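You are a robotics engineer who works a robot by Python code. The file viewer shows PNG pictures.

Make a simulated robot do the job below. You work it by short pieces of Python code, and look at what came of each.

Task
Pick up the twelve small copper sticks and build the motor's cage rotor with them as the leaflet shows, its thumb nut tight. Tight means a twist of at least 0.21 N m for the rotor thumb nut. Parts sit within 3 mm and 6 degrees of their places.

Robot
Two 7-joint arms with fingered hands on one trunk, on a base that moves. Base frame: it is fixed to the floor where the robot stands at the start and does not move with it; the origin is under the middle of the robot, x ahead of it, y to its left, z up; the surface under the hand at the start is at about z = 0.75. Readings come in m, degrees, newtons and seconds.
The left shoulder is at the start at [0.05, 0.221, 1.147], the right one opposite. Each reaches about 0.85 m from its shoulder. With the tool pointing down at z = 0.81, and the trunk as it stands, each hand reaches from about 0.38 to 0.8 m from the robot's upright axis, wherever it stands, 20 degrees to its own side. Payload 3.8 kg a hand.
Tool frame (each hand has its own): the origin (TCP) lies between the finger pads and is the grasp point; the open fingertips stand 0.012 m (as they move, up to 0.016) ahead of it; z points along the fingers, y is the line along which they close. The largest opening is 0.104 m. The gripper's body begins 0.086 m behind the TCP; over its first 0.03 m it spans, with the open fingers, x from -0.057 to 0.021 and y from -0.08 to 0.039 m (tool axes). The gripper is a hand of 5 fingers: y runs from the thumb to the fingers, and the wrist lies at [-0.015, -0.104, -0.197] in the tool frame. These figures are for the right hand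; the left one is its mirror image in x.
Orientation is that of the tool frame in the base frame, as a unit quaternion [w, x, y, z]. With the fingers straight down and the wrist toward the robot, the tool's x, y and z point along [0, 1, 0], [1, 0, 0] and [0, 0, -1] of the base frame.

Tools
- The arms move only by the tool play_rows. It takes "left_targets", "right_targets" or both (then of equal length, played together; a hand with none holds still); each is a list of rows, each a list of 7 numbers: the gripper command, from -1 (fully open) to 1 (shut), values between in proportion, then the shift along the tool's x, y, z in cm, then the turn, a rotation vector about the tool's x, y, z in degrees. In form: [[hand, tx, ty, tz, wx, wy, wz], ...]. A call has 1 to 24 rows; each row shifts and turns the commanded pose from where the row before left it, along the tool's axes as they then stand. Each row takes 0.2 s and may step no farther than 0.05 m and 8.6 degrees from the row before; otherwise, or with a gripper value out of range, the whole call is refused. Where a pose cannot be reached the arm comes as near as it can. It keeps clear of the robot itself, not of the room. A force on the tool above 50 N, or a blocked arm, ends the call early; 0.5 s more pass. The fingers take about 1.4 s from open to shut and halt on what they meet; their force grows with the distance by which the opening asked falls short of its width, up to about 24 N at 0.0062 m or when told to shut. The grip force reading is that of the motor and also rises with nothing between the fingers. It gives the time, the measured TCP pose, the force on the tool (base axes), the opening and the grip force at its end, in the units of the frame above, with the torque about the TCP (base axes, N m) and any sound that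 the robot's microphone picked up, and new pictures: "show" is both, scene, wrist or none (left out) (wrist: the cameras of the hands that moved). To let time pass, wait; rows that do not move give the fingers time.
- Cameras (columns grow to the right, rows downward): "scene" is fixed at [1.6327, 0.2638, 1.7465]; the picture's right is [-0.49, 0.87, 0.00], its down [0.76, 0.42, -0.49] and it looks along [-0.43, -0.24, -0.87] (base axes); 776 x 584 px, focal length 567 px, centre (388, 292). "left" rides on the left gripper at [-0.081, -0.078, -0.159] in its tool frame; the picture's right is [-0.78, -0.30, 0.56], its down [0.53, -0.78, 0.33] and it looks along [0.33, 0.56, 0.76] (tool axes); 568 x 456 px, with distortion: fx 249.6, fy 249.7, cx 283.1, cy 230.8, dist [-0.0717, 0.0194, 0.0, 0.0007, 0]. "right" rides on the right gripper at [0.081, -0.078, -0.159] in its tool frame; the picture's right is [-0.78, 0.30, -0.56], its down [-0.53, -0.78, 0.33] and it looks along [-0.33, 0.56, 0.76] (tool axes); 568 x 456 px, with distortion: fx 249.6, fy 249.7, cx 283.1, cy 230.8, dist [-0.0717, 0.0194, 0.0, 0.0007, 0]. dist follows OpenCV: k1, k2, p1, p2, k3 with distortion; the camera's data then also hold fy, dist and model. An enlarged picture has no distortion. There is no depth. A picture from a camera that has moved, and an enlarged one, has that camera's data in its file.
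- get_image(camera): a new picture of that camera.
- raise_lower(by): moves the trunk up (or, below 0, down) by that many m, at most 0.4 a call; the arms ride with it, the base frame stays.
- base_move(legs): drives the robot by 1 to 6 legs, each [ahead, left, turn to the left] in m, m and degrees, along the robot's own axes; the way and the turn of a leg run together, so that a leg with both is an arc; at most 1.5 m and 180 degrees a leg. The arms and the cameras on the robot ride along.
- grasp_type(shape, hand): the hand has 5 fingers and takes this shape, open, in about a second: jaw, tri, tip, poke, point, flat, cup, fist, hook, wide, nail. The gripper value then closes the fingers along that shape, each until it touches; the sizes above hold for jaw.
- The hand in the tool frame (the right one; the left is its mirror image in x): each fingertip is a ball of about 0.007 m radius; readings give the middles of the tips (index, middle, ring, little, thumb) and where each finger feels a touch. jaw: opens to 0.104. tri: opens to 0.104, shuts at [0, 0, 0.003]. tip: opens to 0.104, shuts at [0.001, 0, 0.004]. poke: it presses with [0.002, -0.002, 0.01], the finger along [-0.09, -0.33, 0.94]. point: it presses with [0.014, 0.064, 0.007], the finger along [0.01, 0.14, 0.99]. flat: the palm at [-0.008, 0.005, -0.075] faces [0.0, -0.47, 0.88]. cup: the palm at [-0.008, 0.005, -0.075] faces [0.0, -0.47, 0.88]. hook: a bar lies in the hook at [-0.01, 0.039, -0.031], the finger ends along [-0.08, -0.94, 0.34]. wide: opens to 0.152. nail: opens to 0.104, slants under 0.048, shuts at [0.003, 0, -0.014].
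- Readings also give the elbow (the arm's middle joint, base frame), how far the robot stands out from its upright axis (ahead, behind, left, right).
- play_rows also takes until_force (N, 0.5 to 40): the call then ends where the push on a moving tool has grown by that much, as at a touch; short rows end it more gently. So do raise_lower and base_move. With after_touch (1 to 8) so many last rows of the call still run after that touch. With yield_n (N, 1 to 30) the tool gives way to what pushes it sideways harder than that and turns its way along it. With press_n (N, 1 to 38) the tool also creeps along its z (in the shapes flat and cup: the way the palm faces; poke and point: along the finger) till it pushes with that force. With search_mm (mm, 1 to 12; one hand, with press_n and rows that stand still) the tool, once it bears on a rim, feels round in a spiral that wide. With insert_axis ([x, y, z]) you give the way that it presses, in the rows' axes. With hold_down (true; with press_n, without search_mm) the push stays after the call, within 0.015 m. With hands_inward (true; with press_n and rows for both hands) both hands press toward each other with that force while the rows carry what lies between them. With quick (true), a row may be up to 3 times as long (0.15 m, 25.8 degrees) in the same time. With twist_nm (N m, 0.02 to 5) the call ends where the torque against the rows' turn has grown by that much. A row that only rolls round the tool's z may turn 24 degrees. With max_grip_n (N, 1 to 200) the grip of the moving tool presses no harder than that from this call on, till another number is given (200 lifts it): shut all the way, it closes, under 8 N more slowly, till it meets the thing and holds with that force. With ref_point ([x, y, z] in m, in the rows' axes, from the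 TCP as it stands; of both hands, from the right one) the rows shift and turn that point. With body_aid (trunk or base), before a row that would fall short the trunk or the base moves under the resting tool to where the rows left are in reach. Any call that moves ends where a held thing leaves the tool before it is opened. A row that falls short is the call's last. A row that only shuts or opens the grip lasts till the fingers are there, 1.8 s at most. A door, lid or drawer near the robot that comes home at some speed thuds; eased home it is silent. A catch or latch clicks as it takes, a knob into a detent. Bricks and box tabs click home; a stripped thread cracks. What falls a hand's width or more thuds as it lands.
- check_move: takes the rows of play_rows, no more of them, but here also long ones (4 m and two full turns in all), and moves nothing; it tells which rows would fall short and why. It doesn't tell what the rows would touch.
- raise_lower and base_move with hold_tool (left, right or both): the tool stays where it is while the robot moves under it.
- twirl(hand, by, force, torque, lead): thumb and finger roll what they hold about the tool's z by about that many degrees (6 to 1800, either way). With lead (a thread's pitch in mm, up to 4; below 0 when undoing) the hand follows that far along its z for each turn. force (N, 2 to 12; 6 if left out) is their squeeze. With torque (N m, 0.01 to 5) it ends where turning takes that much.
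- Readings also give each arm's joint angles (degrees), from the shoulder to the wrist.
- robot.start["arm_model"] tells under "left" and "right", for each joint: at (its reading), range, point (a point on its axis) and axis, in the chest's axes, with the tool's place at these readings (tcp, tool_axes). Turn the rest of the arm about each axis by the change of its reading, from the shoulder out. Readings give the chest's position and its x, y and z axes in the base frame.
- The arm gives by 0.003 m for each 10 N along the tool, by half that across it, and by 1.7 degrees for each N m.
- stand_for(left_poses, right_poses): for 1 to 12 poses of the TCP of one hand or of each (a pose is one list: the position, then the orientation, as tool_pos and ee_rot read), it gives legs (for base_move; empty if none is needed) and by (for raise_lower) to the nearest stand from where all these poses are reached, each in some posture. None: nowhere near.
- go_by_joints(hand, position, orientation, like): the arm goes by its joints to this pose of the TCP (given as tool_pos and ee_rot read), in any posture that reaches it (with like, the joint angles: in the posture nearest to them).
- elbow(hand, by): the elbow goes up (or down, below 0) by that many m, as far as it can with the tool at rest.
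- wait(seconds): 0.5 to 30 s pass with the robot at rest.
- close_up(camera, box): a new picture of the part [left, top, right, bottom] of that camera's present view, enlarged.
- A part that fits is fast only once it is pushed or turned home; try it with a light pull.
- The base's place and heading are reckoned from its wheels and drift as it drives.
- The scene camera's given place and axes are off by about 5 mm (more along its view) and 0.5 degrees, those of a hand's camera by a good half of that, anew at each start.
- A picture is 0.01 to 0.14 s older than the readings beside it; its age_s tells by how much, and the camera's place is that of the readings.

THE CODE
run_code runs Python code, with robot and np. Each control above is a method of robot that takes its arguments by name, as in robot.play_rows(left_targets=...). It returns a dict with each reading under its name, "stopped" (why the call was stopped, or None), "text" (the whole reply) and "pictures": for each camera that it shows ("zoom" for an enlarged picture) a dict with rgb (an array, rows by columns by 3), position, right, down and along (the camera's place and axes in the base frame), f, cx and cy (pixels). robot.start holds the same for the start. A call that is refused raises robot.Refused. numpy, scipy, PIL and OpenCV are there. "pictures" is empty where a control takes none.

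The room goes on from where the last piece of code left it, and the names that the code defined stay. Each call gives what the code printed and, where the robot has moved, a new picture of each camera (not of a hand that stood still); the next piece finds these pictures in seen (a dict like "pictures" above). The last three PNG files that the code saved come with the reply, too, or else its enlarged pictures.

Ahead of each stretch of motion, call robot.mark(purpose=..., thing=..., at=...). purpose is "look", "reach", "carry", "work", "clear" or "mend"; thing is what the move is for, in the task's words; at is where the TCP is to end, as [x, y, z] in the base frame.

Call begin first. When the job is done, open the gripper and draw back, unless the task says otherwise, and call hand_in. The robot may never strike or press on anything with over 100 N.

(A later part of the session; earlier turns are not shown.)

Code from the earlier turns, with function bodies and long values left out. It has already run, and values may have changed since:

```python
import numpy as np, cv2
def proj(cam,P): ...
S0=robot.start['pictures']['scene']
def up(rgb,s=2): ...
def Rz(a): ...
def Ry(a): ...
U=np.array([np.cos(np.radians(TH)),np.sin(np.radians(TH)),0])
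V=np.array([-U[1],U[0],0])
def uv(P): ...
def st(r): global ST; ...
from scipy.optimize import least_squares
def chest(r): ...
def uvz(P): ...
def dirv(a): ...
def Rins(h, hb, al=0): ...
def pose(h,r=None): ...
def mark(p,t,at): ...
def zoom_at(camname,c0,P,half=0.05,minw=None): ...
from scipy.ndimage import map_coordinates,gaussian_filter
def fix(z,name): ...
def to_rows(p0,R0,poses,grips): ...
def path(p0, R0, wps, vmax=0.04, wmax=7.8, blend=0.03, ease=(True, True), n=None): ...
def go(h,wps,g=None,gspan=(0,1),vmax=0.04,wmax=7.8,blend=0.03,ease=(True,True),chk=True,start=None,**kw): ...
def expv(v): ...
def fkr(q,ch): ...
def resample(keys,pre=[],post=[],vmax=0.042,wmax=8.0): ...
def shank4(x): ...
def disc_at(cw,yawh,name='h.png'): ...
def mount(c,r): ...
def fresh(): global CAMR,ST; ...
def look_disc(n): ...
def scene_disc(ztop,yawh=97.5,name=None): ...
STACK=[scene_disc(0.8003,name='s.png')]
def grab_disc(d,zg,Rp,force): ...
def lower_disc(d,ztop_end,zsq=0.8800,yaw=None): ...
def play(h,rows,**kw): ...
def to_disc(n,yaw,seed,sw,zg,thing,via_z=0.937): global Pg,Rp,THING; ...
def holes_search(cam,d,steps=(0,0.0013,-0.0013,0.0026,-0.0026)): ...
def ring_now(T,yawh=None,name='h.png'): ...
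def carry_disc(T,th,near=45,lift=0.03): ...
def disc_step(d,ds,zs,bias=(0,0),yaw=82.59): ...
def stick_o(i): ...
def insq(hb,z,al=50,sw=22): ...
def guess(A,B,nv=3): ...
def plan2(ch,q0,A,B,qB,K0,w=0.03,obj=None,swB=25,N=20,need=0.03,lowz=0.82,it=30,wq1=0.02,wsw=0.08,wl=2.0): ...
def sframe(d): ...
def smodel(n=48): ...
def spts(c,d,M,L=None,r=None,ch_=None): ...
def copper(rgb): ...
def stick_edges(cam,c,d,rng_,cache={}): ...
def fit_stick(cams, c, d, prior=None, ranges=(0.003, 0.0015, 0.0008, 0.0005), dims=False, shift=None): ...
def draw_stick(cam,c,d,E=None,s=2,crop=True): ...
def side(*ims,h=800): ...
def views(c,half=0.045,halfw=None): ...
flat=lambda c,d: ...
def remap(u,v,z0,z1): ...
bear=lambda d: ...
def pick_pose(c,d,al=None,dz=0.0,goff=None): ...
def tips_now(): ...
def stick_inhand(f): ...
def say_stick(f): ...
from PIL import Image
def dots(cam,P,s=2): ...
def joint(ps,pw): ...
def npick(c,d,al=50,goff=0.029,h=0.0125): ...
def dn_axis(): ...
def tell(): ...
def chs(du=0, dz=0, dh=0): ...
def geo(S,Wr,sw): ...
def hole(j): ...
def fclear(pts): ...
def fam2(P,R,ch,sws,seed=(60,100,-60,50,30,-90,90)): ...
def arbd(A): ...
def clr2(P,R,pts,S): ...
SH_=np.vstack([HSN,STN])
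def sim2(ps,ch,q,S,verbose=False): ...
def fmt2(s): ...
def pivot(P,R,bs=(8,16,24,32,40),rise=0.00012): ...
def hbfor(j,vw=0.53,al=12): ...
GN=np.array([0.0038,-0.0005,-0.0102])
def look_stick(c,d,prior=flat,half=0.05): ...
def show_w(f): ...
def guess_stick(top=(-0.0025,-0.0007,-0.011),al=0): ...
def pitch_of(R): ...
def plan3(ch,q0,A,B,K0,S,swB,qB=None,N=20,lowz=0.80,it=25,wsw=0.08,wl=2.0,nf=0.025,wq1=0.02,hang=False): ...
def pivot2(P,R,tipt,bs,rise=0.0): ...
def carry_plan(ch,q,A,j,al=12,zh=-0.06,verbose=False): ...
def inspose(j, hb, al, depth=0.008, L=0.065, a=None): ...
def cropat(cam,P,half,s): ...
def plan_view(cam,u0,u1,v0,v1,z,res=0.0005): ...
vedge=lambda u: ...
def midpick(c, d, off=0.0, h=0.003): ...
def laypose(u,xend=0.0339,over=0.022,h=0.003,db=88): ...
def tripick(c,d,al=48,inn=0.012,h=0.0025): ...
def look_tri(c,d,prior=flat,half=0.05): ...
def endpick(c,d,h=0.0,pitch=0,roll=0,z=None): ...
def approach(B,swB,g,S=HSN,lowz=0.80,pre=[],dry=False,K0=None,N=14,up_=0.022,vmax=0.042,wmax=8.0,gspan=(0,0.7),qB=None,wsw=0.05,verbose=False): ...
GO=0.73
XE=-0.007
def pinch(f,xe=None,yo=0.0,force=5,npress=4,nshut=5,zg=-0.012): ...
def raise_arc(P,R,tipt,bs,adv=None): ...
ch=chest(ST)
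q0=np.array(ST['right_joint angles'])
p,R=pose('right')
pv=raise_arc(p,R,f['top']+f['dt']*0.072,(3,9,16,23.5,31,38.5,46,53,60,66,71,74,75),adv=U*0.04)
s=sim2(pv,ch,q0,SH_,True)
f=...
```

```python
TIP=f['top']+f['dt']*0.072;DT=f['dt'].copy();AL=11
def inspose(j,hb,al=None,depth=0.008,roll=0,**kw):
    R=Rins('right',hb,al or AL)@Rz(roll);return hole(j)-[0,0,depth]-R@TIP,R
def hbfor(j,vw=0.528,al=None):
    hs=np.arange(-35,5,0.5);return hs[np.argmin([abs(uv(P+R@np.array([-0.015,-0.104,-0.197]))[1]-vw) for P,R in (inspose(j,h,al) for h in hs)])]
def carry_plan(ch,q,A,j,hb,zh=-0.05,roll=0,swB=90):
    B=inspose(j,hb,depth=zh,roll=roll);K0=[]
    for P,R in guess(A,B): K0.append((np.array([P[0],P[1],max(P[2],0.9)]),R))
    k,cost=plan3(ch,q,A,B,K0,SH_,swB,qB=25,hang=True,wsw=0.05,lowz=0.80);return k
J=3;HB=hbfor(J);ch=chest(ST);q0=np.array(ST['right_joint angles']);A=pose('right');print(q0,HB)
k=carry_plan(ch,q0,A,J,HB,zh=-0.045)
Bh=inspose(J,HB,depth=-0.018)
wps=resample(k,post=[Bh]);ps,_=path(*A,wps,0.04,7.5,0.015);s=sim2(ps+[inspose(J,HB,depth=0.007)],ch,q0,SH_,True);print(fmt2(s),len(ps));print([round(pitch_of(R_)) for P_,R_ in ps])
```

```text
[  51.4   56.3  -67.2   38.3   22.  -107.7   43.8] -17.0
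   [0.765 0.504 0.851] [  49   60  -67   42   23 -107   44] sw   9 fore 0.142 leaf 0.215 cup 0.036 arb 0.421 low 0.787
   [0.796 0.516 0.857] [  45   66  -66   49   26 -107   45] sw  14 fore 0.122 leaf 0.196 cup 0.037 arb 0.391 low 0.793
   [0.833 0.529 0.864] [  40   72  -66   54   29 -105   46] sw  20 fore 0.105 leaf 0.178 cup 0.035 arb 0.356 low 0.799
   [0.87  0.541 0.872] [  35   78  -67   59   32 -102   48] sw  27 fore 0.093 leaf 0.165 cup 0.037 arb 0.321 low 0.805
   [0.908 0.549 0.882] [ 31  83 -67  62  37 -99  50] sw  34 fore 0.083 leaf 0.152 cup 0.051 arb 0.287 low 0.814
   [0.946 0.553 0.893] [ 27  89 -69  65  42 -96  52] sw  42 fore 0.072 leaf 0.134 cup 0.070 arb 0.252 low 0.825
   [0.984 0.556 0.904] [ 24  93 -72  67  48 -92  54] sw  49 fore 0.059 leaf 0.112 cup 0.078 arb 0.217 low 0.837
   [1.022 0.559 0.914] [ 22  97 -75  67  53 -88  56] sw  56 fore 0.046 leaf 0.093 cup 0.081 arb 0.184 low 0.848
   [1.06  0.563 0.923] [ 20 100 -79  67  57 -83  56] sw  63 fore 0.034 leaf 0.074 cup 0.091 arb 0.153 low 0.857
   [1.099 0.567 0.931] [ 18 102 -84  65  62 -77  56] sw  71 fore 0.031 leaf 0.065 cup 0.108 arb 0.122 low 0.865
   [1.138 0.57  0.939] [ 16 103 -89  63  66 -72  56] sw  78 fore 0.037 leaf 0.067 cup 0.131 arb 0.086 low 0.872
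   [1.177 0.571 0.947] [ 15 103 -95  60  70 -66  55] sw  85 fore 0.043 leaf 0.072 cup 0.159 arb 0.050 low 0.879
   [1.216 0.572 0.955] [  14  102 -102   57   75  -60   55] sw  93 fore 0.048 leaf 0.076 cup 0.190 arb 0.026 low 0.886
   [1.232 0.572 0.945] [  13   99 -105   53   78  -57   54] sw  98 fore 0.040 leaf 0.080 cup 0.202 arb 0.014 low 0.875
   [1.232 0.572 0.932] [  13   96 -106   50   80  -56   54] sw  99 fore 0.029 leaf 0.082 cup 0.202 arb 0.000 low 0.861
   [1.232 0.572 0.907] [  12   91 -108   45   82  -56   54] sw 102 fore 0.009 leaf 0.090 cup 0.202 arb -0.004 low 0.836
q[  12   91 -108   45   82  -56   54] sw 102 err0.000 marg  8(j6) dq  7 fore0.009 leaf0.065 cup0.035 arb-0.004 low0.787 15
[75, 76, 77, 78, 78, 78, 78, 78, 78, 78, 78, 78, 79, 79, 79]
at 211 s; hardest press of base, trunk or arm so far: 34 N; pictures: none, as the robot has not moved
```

```python
mark('carry','copper stick to its hole in the rotor',Bh[0])
go('right',wps,vmax=0.04,wmax=7.5,blend=0.015);tell();print(ST['right_joint angles'],uvz(np.array(ST['right_elbow'])))
zs,zw=views(hole(J)+[0,0,0.03],0.05);Image.fromarray(zs['rgb']).save('a.png');Image.fromarray(up(zw['rgb'],2)).save('b.png')
```

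```text
track [ 1.4222 -0.4629  2.8257] [-0.2495 -0.4297 -0.0761]
 t 214.4 None F [-0.2, 0.0, -0.3] None op 0.0014 gf 5.0 tips [[0.0035, 0.0056, -0.0131], [0.0035, -0.0104, -0.0151]] [array([1.2208, 0.582 , 0.9324]), array([1.2143, 0.5672, 0.9328])] touch [[0.0029, 0.0019, -0.0103], None, None, None, [0.0014, -0.0051, -0.0115]]
[16.6, 96.7, -108.8, 51.5, 78.0, -56.8, 54.6] [0.9458 0.2805 1.1933]
at 214 s; hardest press of base, trunk or arm so far: 34 N; pictures: scene, right, a.png, b.png
```

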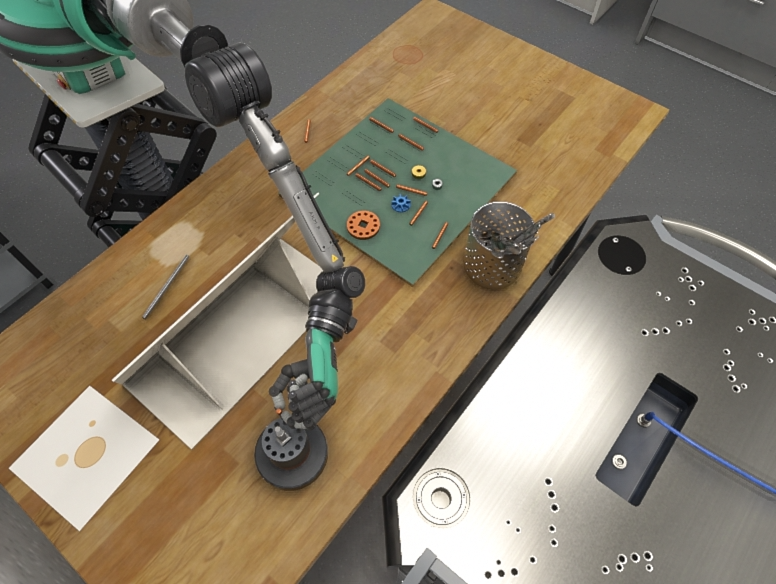

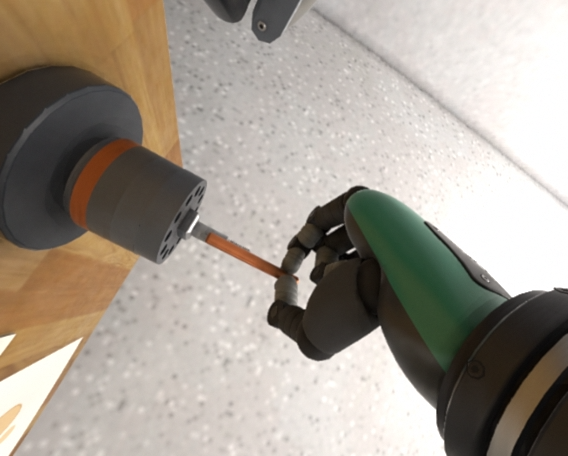

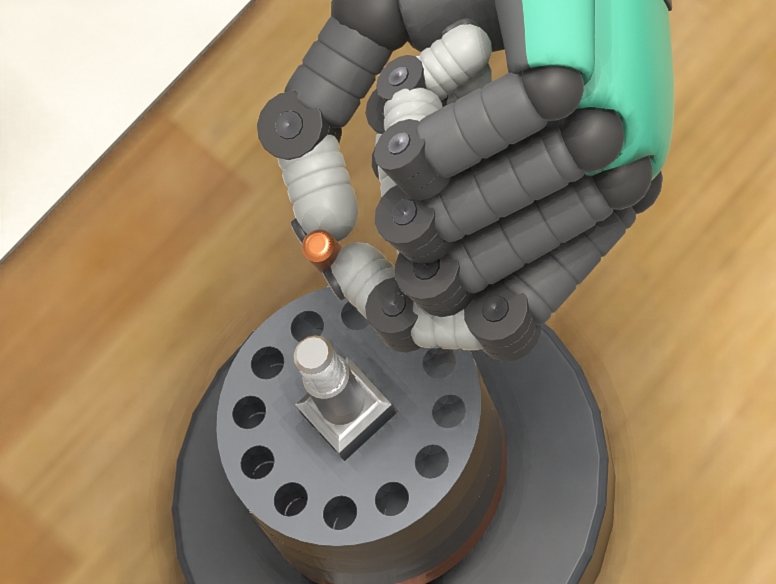

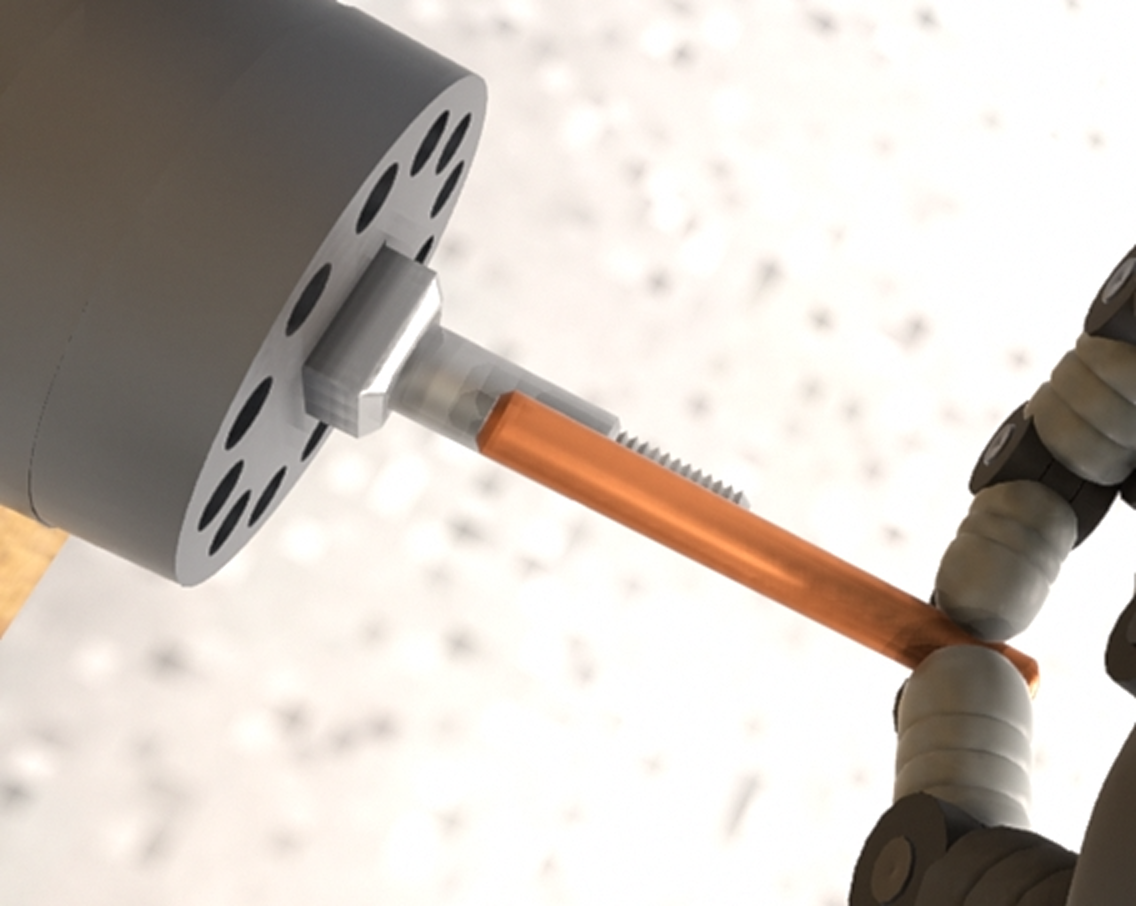

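```python
SC0=np.array(STACK[-1][:3]);RHOLE=0.00435;RRIM=0.035;FILLED=[]
def stack_model(cp,rh,rr):
    X=[];Nn=[];ty=[]
    for j in range(12):
        if j in FILLED: continue
        for a in np.arange(0,360,18):
            n=dirv(a);X.append(hole(j)+rh*n);Nn.append(np.cross([0,0,1.],n));ty.append(0)
    for a in np.arange(0,360,4):
        n=dirv(a);X.append(SC0+rr*n);Nn.append(np.cross([0,0,1.],n));ty.append(1)
    e=cp-SC0;e[2]=0;D=np.linalg.norm(e);b=bear(e);g=np.degrees(np.arccos(rr/D))
    for sg in (1,-1):
        for z in np.linspace(0.002,0.014,14): X.append(SC0+rr*dirv(b+sg*g)-[0,0,z]);Nn.append(np.array([0,0,1.]));ty.append(2)
    return np.array(X),np.array(Nn),np.array(ty)
def fit_stack(cam,sh0=None,free=False,coarse=True):
    I=gaussian_filter(cam['rgb'].astype(np.float32),(0.7,0.7,0));G=I.mean(2);H_,W_=G.shape;cp=np.array(cam['position']);pxm=cam['f']/np.linalg.norm(SC0-cp)
    sh=np.zeros(3) if sh0 is None else sh0.copy();rh,rr=RHOLE,RRIM;rv=np.zeros(3)
    def prj(X,sh,rv): return proj(cam,(X-cp-sh)@expv(rv)+cp)
    if coarse:
        X,T,ty=stack_model(cp,rh,rr);q=prj(X,sh,rv);t=prj(X+T*1e-4,sh,rv)-q;t/=np.linalg.norm(t,axis=1)[:,None];n=np.stack([t[:,1],-t[:,0]],1)
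        gy,gx=np.gradient(gaussian_filter(np.log(G+10),1.0));best=(-1,)
        for dx in np.arange(-0.005,0.00501,0.0003):
            for dy in np.arange(-0.005,0.00501,0.0003):
                qq=q+np.array([dx,dy])*pxm;xi=np.clip(qq[:,0].round().astype(int),0,W_-1);yi=np.clip(qq[:,1].round().astype(int),0,H_-1)
                s=np.minimum(abs(gx[yi,xi]*n[:,0]+gy[yi,xi]*n[:,1]),0.08).sum()
                if s>best[0]: best=(s,dx,dy)
        sh=sh-np.array(cam['right'])*best[1]-np.array(cam['down'])*best[2]
    for rg_ in (0.0008,0.0005,0.0004):
        X,T,ty=stack_model(cp+sh,rh,rr);q=prj(X,sh,rv);t=prj(X+T*1e-4,sh,rv)-q;t/=np.linalg.norm(t,axis=1)[:,None];n=np.stack([t[:,1],-t[:,0]],1)
        ss=np.arange(-rg_*pxm-1,rg_*pxm+1.01,0.25);XY=q[:,None]+ss[None,:,None]*n[:,None]
        pr=np.stack([map_coordinates(I[...,k],[XY[...,1],XY[...,0]],order=1,mode='nearest') for k in range(3)],-1)
        g=abs(np.gradient(pr.mean(2),axis=1))*4;cop=copper(pr).max(1);keep=[];off=[]
        for i in range(len(X)):
            k=g[i].argmax()
            if g[i,k]<4 or k<2 or k>len(ss)-3 or not(3<q[i,0]<W_-4 and 3<q[i,1]<H_-4) or (cop[i]>0.13 and ty[i]<2): continue
            a,b=max(k-5,0),k+6;w=np.clip(g[i,a:b]-0.5*g[i,k],0,None);keep.append(i);off.append((w*ss[a:b]).sum()/w.sum())
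        keep=np.array(keep);E=q[keep]+np.array(off)[:,None]*n[keep];N_=n[keep]
        def un(x): return sh+x[:3],rv+x[3:6]/0.2,rh+(x[6] if free else 0),rr+(x[7] if free else 0)
        def res(x):
            s_,r_,a_,b_=un(x);X_=stack_model(cp+sh,a_,b_)[0] if free else X;return ((prj(X_[keep],s_,r_)-E)*N_).sum(1)/pxm/0.0001
        def tot(x):
            e=res(x);s_,r_,_,_=un(x);return np.concatenate([np.sign(e)*np.sqrt(np.log1p((e/0.7)**2))*0.7,s_/0.003,r_/np.radians(0.15),x[6:]/0.001])
        s=least_squares(tot,np.zeros(8),x_scale=0.001,max_nfev=20);e=res(s.x);sh,rv,rh,rr=un(s.x)
    Rn=expv(rv);cam2=dict(cam,position=cp+sh,right=Rn@np.array(cam['right']),down=Rn@np.array(cam['down']),along=Rn@np.array(cam['along']))
    return dict(sh=sh,rv=rv,rh=rh,rr=rr,n=[int(((ty[keep]==t_)&(abs(e)<1.5)).sum()) for t_ in range(3)],med=np.median(abs(e))*0.1,cam=cam2,E=E,X=X)
def uvd(e): return np.array([e@U,e@V,e[2]])*1000
zs,zw=views(hole(J)+[0,0,0.03],0.05)
zst=fix(zoom_at('right',fix(CAMR,'right'),SC0,0.035),'right')
for cm,fr in ((zw,False),(zst,False),(zst,True)):
    g=fit_stack(cm,free=fr);print(uvd(g['sh']),np.degrees(g['rv']),g['rh'],g['rr'],g['n'],g['med'])
img=up(zst['rgb'],2).copy()
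for q in proj(g['cam'],g['X']): cv2.circle(img,(int((q[0]+.5)*2),int((q[1]+.5)*2)),1,(0,255,0),-1)
Image.fromarray(img).save('a.png')
p,R=pose('right');c0=p+R@(TIP-DT*0.036);d0=R@DT
fw=fit_stick([zw],c0,d0);cc,dd=stick_inhand(fw);print('mono tip',(cc+dd*0.036)*1000,'top',(cc-dd*0.036)*1000,np.degrees(np.arctan2(dd[2],dd[0])),np.degrees(np.arcsin(dd[1])),fw['n'],fw['med'],TIP*1000)
```

```text
[ 2.3667 -0.8205  2.3109] [ 0.0276 -0.0032  0.0123] 0.00435 0.035 [202, 71, 28] 0.03122958193504612
[ 2.6357 -0.7967  2.2243] [0.0241 0.0041 0.0212] 0.00435 0.035 [202, 70, 14] 0.01599299523967967
[ 2.7927 -0.7615  2.1872] [0.0248 0.0014 0.0195] 0.004365861185622986 0.034956940133752015 [202, 70, 14] 0.014711579908228295
mono tip [65.1086 -4.122  -6.1827] top [ -6.6186  -0.4706 -11.2691] 4.056194038845507 -2.9069480307019164 [118] 0.013612985537205524 [64.9459 -2.7616 -5.8939]
at 214 s; hardest press of base, trunk or arm so far: 34 N; pictures: a.png
```

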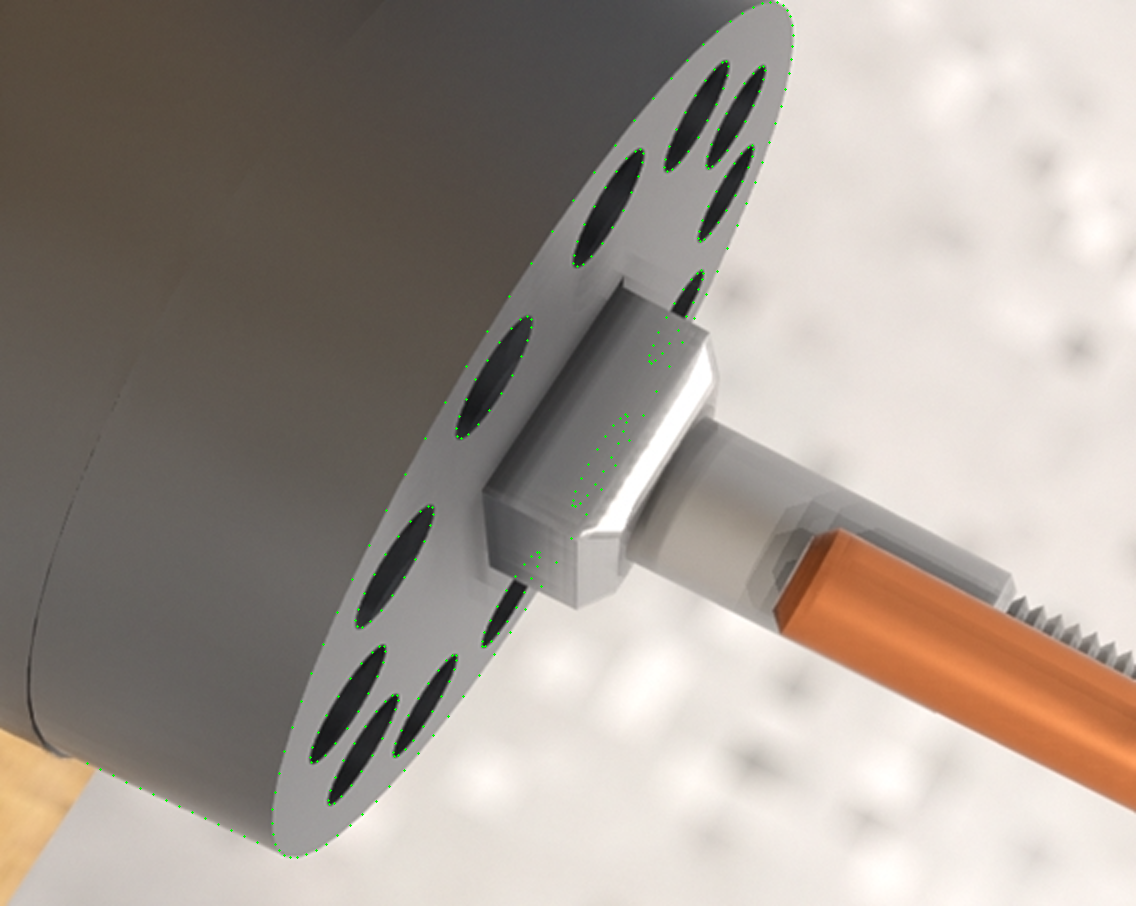

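```python
def apply_fix(cam,g): 
    Rn=expv(g['rv']);return dict(cam,position=np.array(cam['position'])+g['sh'],right=Rn@np.array(cam['right']),down=Rn@np.array(cam['down']),along=Rn@np.array(cam['along']))
def raw_zoom(P,half):
    # enlarged wrist picture, its camera place set to that of the last fresh() reading
    z=fix(zoom_at('right',fix(CAMR,'right'),P,half),'right');c=fix(CAMR,'right');z['position']=np.array(c['position']);return z
def look_arbor(J,verbose=True,prior_sd=(0.0006,0.0008),save=True):
    p,R=pose('right');zst=raw_zoom(SC0,0.036);g=fit_stack(zst)
    c0=p+g['sh']+R@(TIP-DT*0.036);d0=R@DT
    zw=apply_fix(raw_zoom(c0-g['sh'],0.036),g);zs=fix(zoom_at('scene',fix(S0,'scene'),c0,0.03),'scene')
    P2=p+g['sh'];out={}
    def intool(c,d): return R.T@(c-P2),R.T@d
    def pr(c,d):
        cc,dd=intool(c,d);return np.array([(dd[2]-DT[2])*0.062/prior_sd[0],(dd[1]-DT[1])*0.062/prior_sd[1]])*3
    for nm,cams,pp in (('mono',[zw],None),('two',[zw,zs],None),('prior',[zw,zs],pr)):
        f=fit_stick(cams,c0,d0,prior=pp,ranges=(0.002,0.001,0.0005));cc,dd=intool(f['c'],f['d']);tip=f['c']+f['d']*0.036;f.update(cc=cc,dd=dd,tip=tip,err=tip-hole(J));out[nm]=f
        if verbose: print('  %-5s'%nm,f['n'],'med %.3f'%f['med'],'tip in tool',((cc+dd*0.036)*1000).round(1),'top',((cc-dd*0.036)*1000).round(1),'a %.1f sk %.1f'%(np.degrees(np.arctan2(dd[2],dd[0])),np.degrees(np.arcsin(dd[1]))),'tip-hole',uvd(f['err']).round(2))
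    if verbose: print('  stack',uvd(g['sh']).round(2),g['n'],'med %.3f'%g['med'],'F',ST['right_force'],'op',ST['right_opening'])
    f=out['prior']
    if save:
        q=proj(zs,f['c'])[0];im=draw_stick(zs,f['c'],f['d'],f['E'][1],s=3);x0,y0=int(q[0]*3-400),int(q[1]*3-400);im=im[max(y0,0):y0+800,max(x0,0):x0+800]
        Image.fromarray(side(im,draw_stick(apply_fix(zst,g),f['c'],f['d'],None,s=2),h=700)).save('b.png')
    out['g']=g;return out
o=look_arbor(J)
```

```text
mono  [117] med 0.016 tip in tool [65.2 -4.6 -7.2] top [ -6.6  -0.5 -11.3] a 3.3 sk -3.2 tip-hole [ 1.27 -2.23 21.93]
  two   [117, 19] med 0.023 tip in tool [65.2 -4.4 -6.9] top [ -6.5  -0.9 -12.2] a 4.2 sk -2.8 tip-hole [ 1.54 -2.18 21.86]
  prior [118, 18] med 0.036 tip in tool [65.1 -3.8 -5.7] top [ -6.5  -1.  -12.3] a 5.2 sk -2.2 tip-hole [ 2.9  -1.94 21.72]
  stack [ 2.62 -0.78  2.23] [202, 74, 14] med 0.016 F [-0.2, 0.0, -0.3] op 0.0014
at 214 s; hardest press of base, trunk or arm so far: 34 N; pictures: b.png
```

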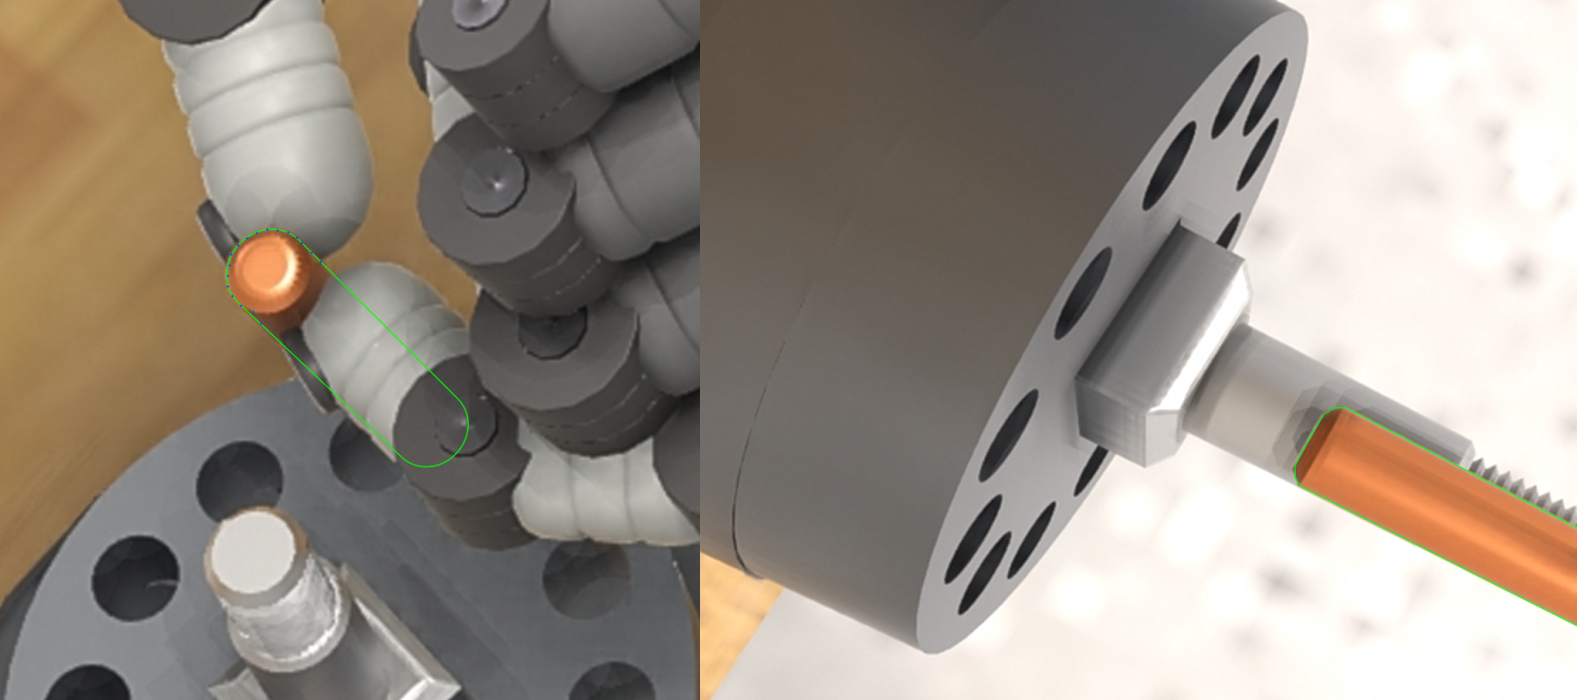

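```python
def shift_rows(dP,fr,g=1,rot=None):
    R=pose('right')[1];fr=np.diff(np.concatenate([[0],fr]));return [[g,*(R.T@dP*100*t),0,0,0] for t in fr]
f=o['prior'];TIP=f['cc']+f['dd']*0.036;DT=f['dd'].copy()
e=0.75*f['err']+0.25*o['two']['err']
R=pose('right')[1];lat=np.array([e[0],e[1],0]);dz=e[2]-0.0035
rows=[[1,*(R.T@(-lat*a-np.array([0,0,dz*b]))*100),0,0,0] for a,b in ((0.4,0.2),(0.4,0.35),(0.2,0.3),(0,0.15))]
play('right',rows)
o=look_arbor(J)
```

```text
track [ 2.0081 -2.5003  0.1852] [-0.3332 -0.3149 -0.013 ]
  mono  [117] med 0.019 tip in tool [64.9 -4.7 -7.2] top [ -6.9  -1.  -11.8] a 3.7 sk -2.9 tip-hole [-2.62 -0.72  3.67]
  two   [119, 20] med 0.030 tip in tool [64.8 -4.2 -6.1] top [ -6.9  -1.2 -12.2] a 4.9 sk -2.4 tip-hole [-1.41 -0.52  3.52]
  prior [119, 20] med 0.034 tip in tool [64.8 -4.  -5.7] top [ -6.9  -1.2 -12.2] a 5.2 sk -2.2 tip-hole [-1.02 -0.46  3.48]
  stack [0.98 1.04 4.48] [149, 60, 16] med 0.034 F [-0.2, 0.0, 0.0] op 0.0014
at 216 s; hardest press of base, trunk or arm so far: 34 N; pictures: scene, right, b.png
```

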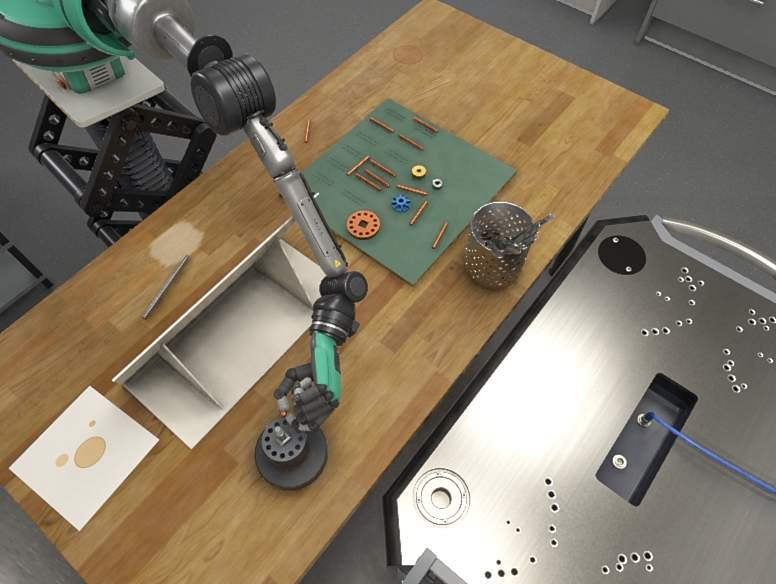

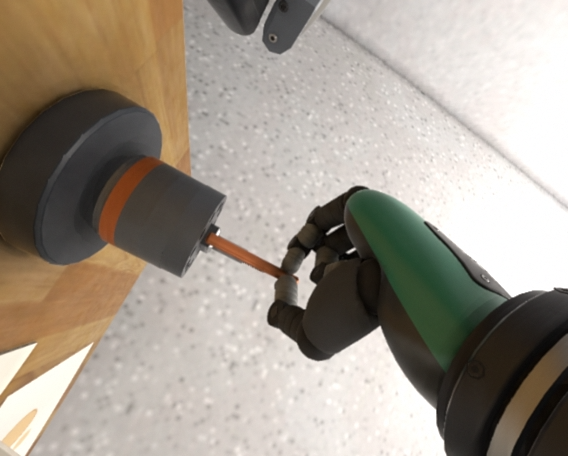

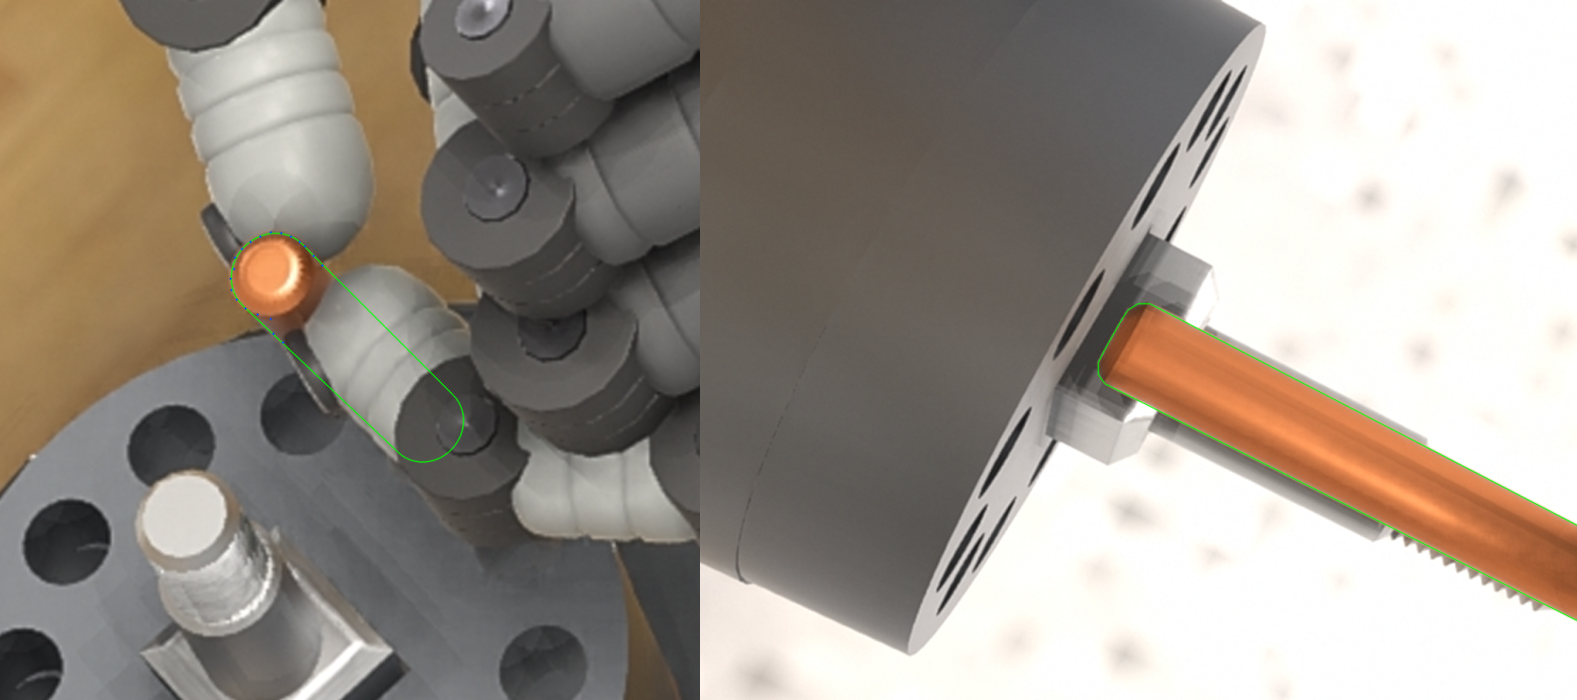

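```python
f=o['prior'];TIP=f['cc']+f['dd']*0.036;DT=f['dd'].copy();e=0.75*f['err']+0.25*o['two']['err']
def insert_rows(e,depth=0.0065,back=0.0015,gain=0.85):
    R=pose('right')[1];lat=-np.array([e[0],e[1],0])*gain;hz=R[:,2]*[1,1,0];hz/=np.linalg.norm(hz);tot=e[2]+depth
    zs_=np.array([0.12,0.32,0.54,0.77,1.0])*tot;la=[0.7,1,1,1,1];pts=[np.zeros(3)]
    for z,a in zip(zs_,la): pts.append(lat*a-np.array([0,0,z])-hz*back*np.clip((z-e[2]-0.002)/max(depth-0.002,1e-4),0,1))
    return [[1,*(R.T@d*100),0,0,0] for d in np.diff(pts,axis=0)]
mark('work','copper stick into its hole',pose('right')[0]-[0,0,0.01])
play('right',insert_rows(e),until_force=2.5);tell()
o=look_arbor(J);print(ST['right_joint angles'],ST['hardest press of base, trunk or arm so far'] if 'hardest press of base, trunk or arm so far' in ST else '')
pts=fkr(np.array(ST['right_joint angles']),chest(ST))[2];print(fclear(pts))
```

```text
track [ 1.4531 -2.7119  0.6753] [-0.2027 -0.4135  0.0352]
 t 217.0 None F [-0.2, -1.2, 0.1] None op 0.0 gf 5.2 tips [[0.0045, 0.0041, -0.0136], [0.002, -0.0094, -0.0161]] [array([1.2165, 0.5814, 0.9012]), array([1.2107, 0.569 , 0.9041])] touch [[0.0029, 0.0011, -0.0125], None, None, None, [0.0054, -0.0058, -0.0123]]
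  mono  [88] med 0.022 tip in tool [65.  -5.  -8.4] top [ -6.4  -2.8 -17.5] a 7.3 sk -1.8 tip-hole [-4.18 -0.28 -8.96]
  two   [92, 10] med 0.041 tip in tool [ 74.5  -6.8 -10.4] top [  2.8  -1.6 -13.3] a 2.3 sk -4.1 tip-hole [ -8.23  -0.93 -17.92]
  prior [93, 11] med 0.046 tip in tool [73.8 -5.3 -7.4] top [  2.2  -2.  -14.1] a 5.3 sk -2.6 tip-hole [ -4.88  -0.36 -17.79]
  stack [1.71 0.56 1.28] [123, 33, 16] med 0.102 F [-0.2, -1.2, 0.1] op 0.0
[15.4, 90.3, -110.2, 44.7, 81.8, -56.1, 53.8] 34 N
(np.float64(0.0351671243372555), np.float64(0.5757575757575758))
at 217 s; hardest press of base, trunk or arm so far: 34 N; pictures: scene, right, b.png
```

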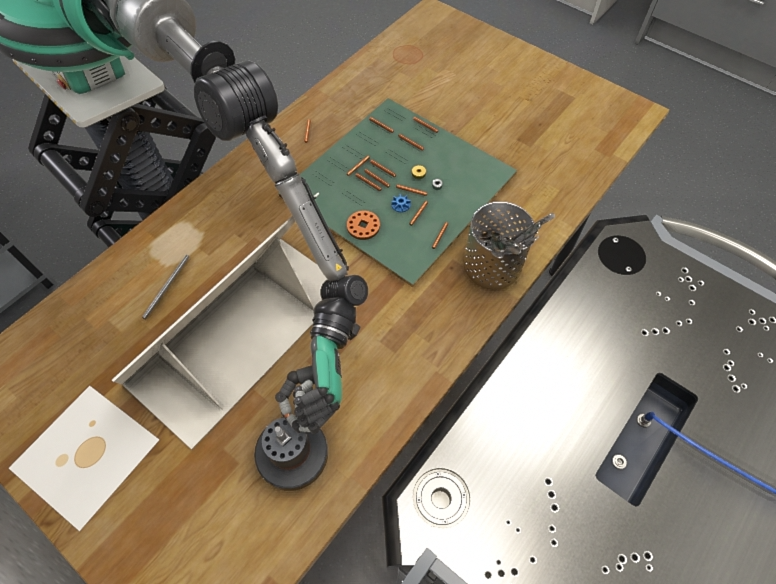

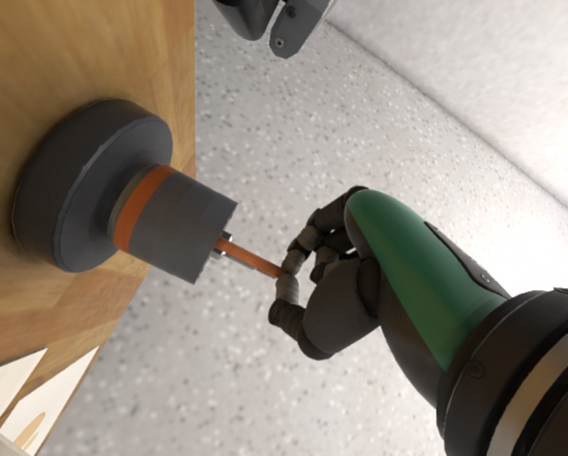

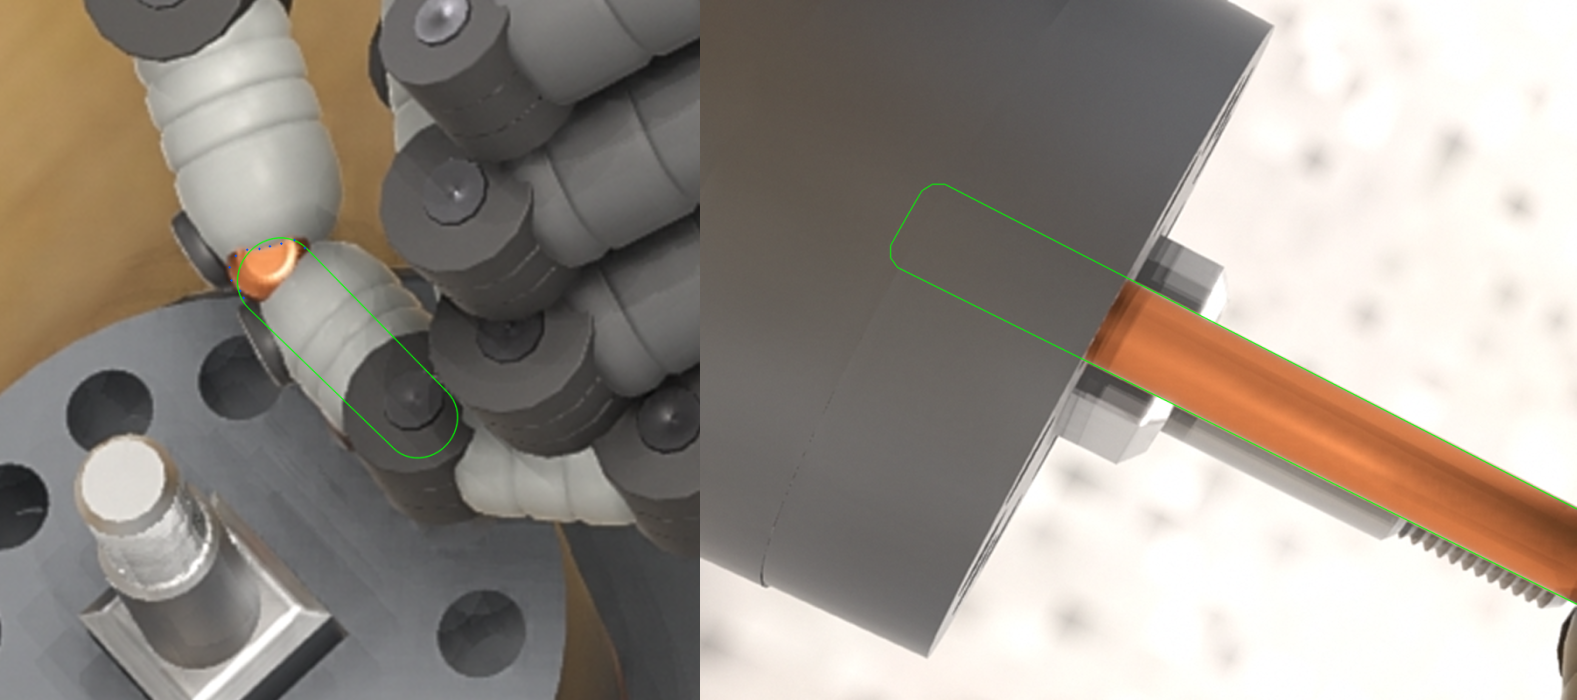

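```python
p,R=pose('right');mark('clear','copper stick',p+[0,0,0.035]);upv=R.T@np.array([0,0,1.])
play('right',[[GO,0,0,0,0,0,0]]+[[GO,*(upv*s),0,0,0] for s in (0.8,1.5,1.2)]);tell()
zs,zw=views(SC0+[0,0,0.01],0.05);Image.fromarray(side(zs['rgb'],zw['rgb'],h=700)).save('b.png')
```

```text
track [ 3.6922 -1.3789  0.0225] [-0.2465 -0.4258 -0.0029]
 t 219.1 None F [-0.3, 0.3, 0.3] None op 0.0141 gf 0.0 tips [[0.0025, 0.0143, -0.0128], [0.0021, -0.0157, -0.0148]] [array([1.2231, 0.5921, 0.9373]), array([1.2126, 0.5639, 0.9381])] touch None
at 219 s; hardest press of base, trunk or arm so far: 34 N; pictures: scene, right, b.png
```

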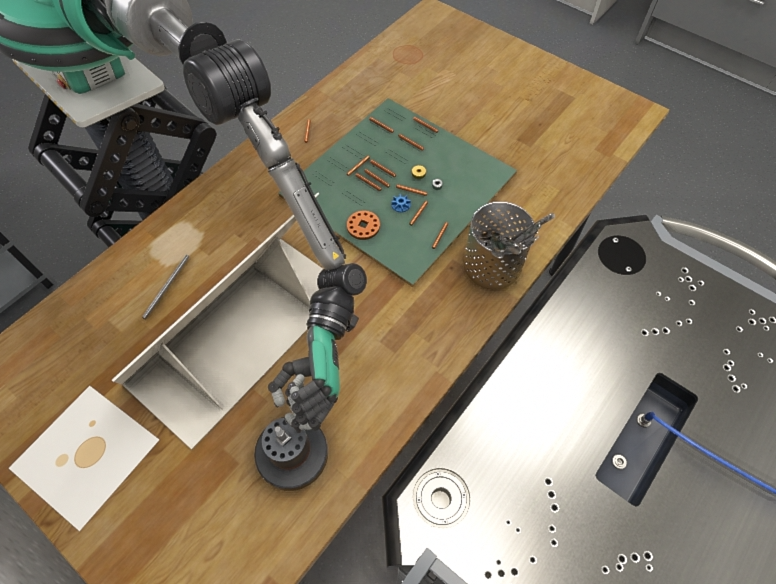

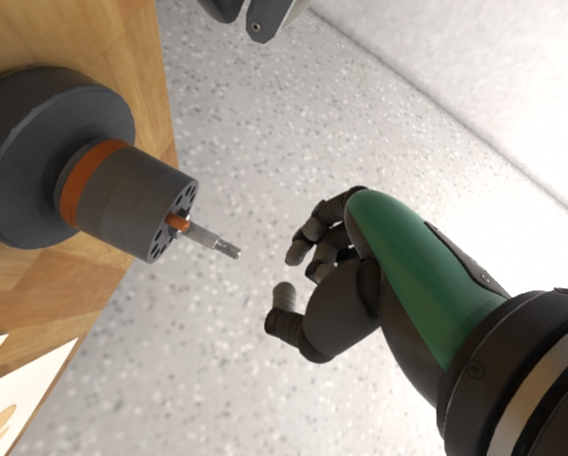

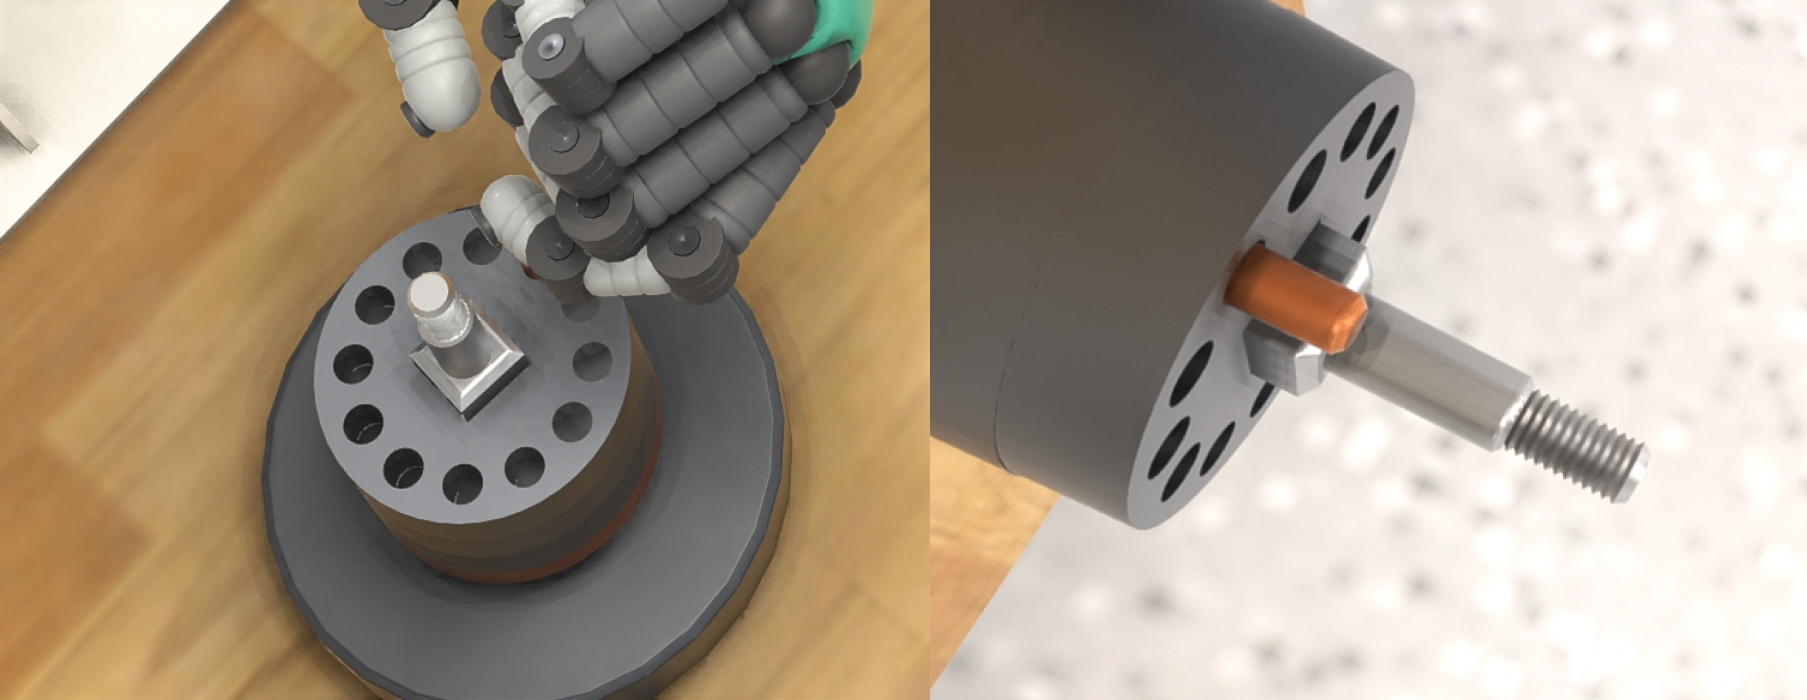

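```python
FILLED=[3]
def seat_check(j):
    zst=raw_zoom(SC0,0.036);g=fit_stack(zst);cm=apply_fix(zst,g);h=hole(j)
    best=None
    ss=np.arange(0.004,0.075,0.0001);q=proj(cm,h+np.outer(ss,[0,0,1.]));cp=copper(np.stack([map_coordinates(cm['rgb'][...,k].astype(float),[q[:,1],q[:,0]],order=1) for k in range(3)],-1))
    k=np.where(cp>0.1)[0];return ss[k].max() if len(k) else None,g
print(seat_check(3)[0])
zs=fix(zoom_at('scene',fix(S0,'scene'),tips_now().mean(0),0.05),'scene');Image.fromarray(up(zs['rgb'],2)).save('a.png');ZS=zs
g=seat_check(3)[1];PS=pose('right')[0]+g['sh'];RS=pose('right')[1]
```

```text
0.014200000000000027
at 219 s; hardest press of base, trunk or arm so far: 34 N; pictures: a.png
```

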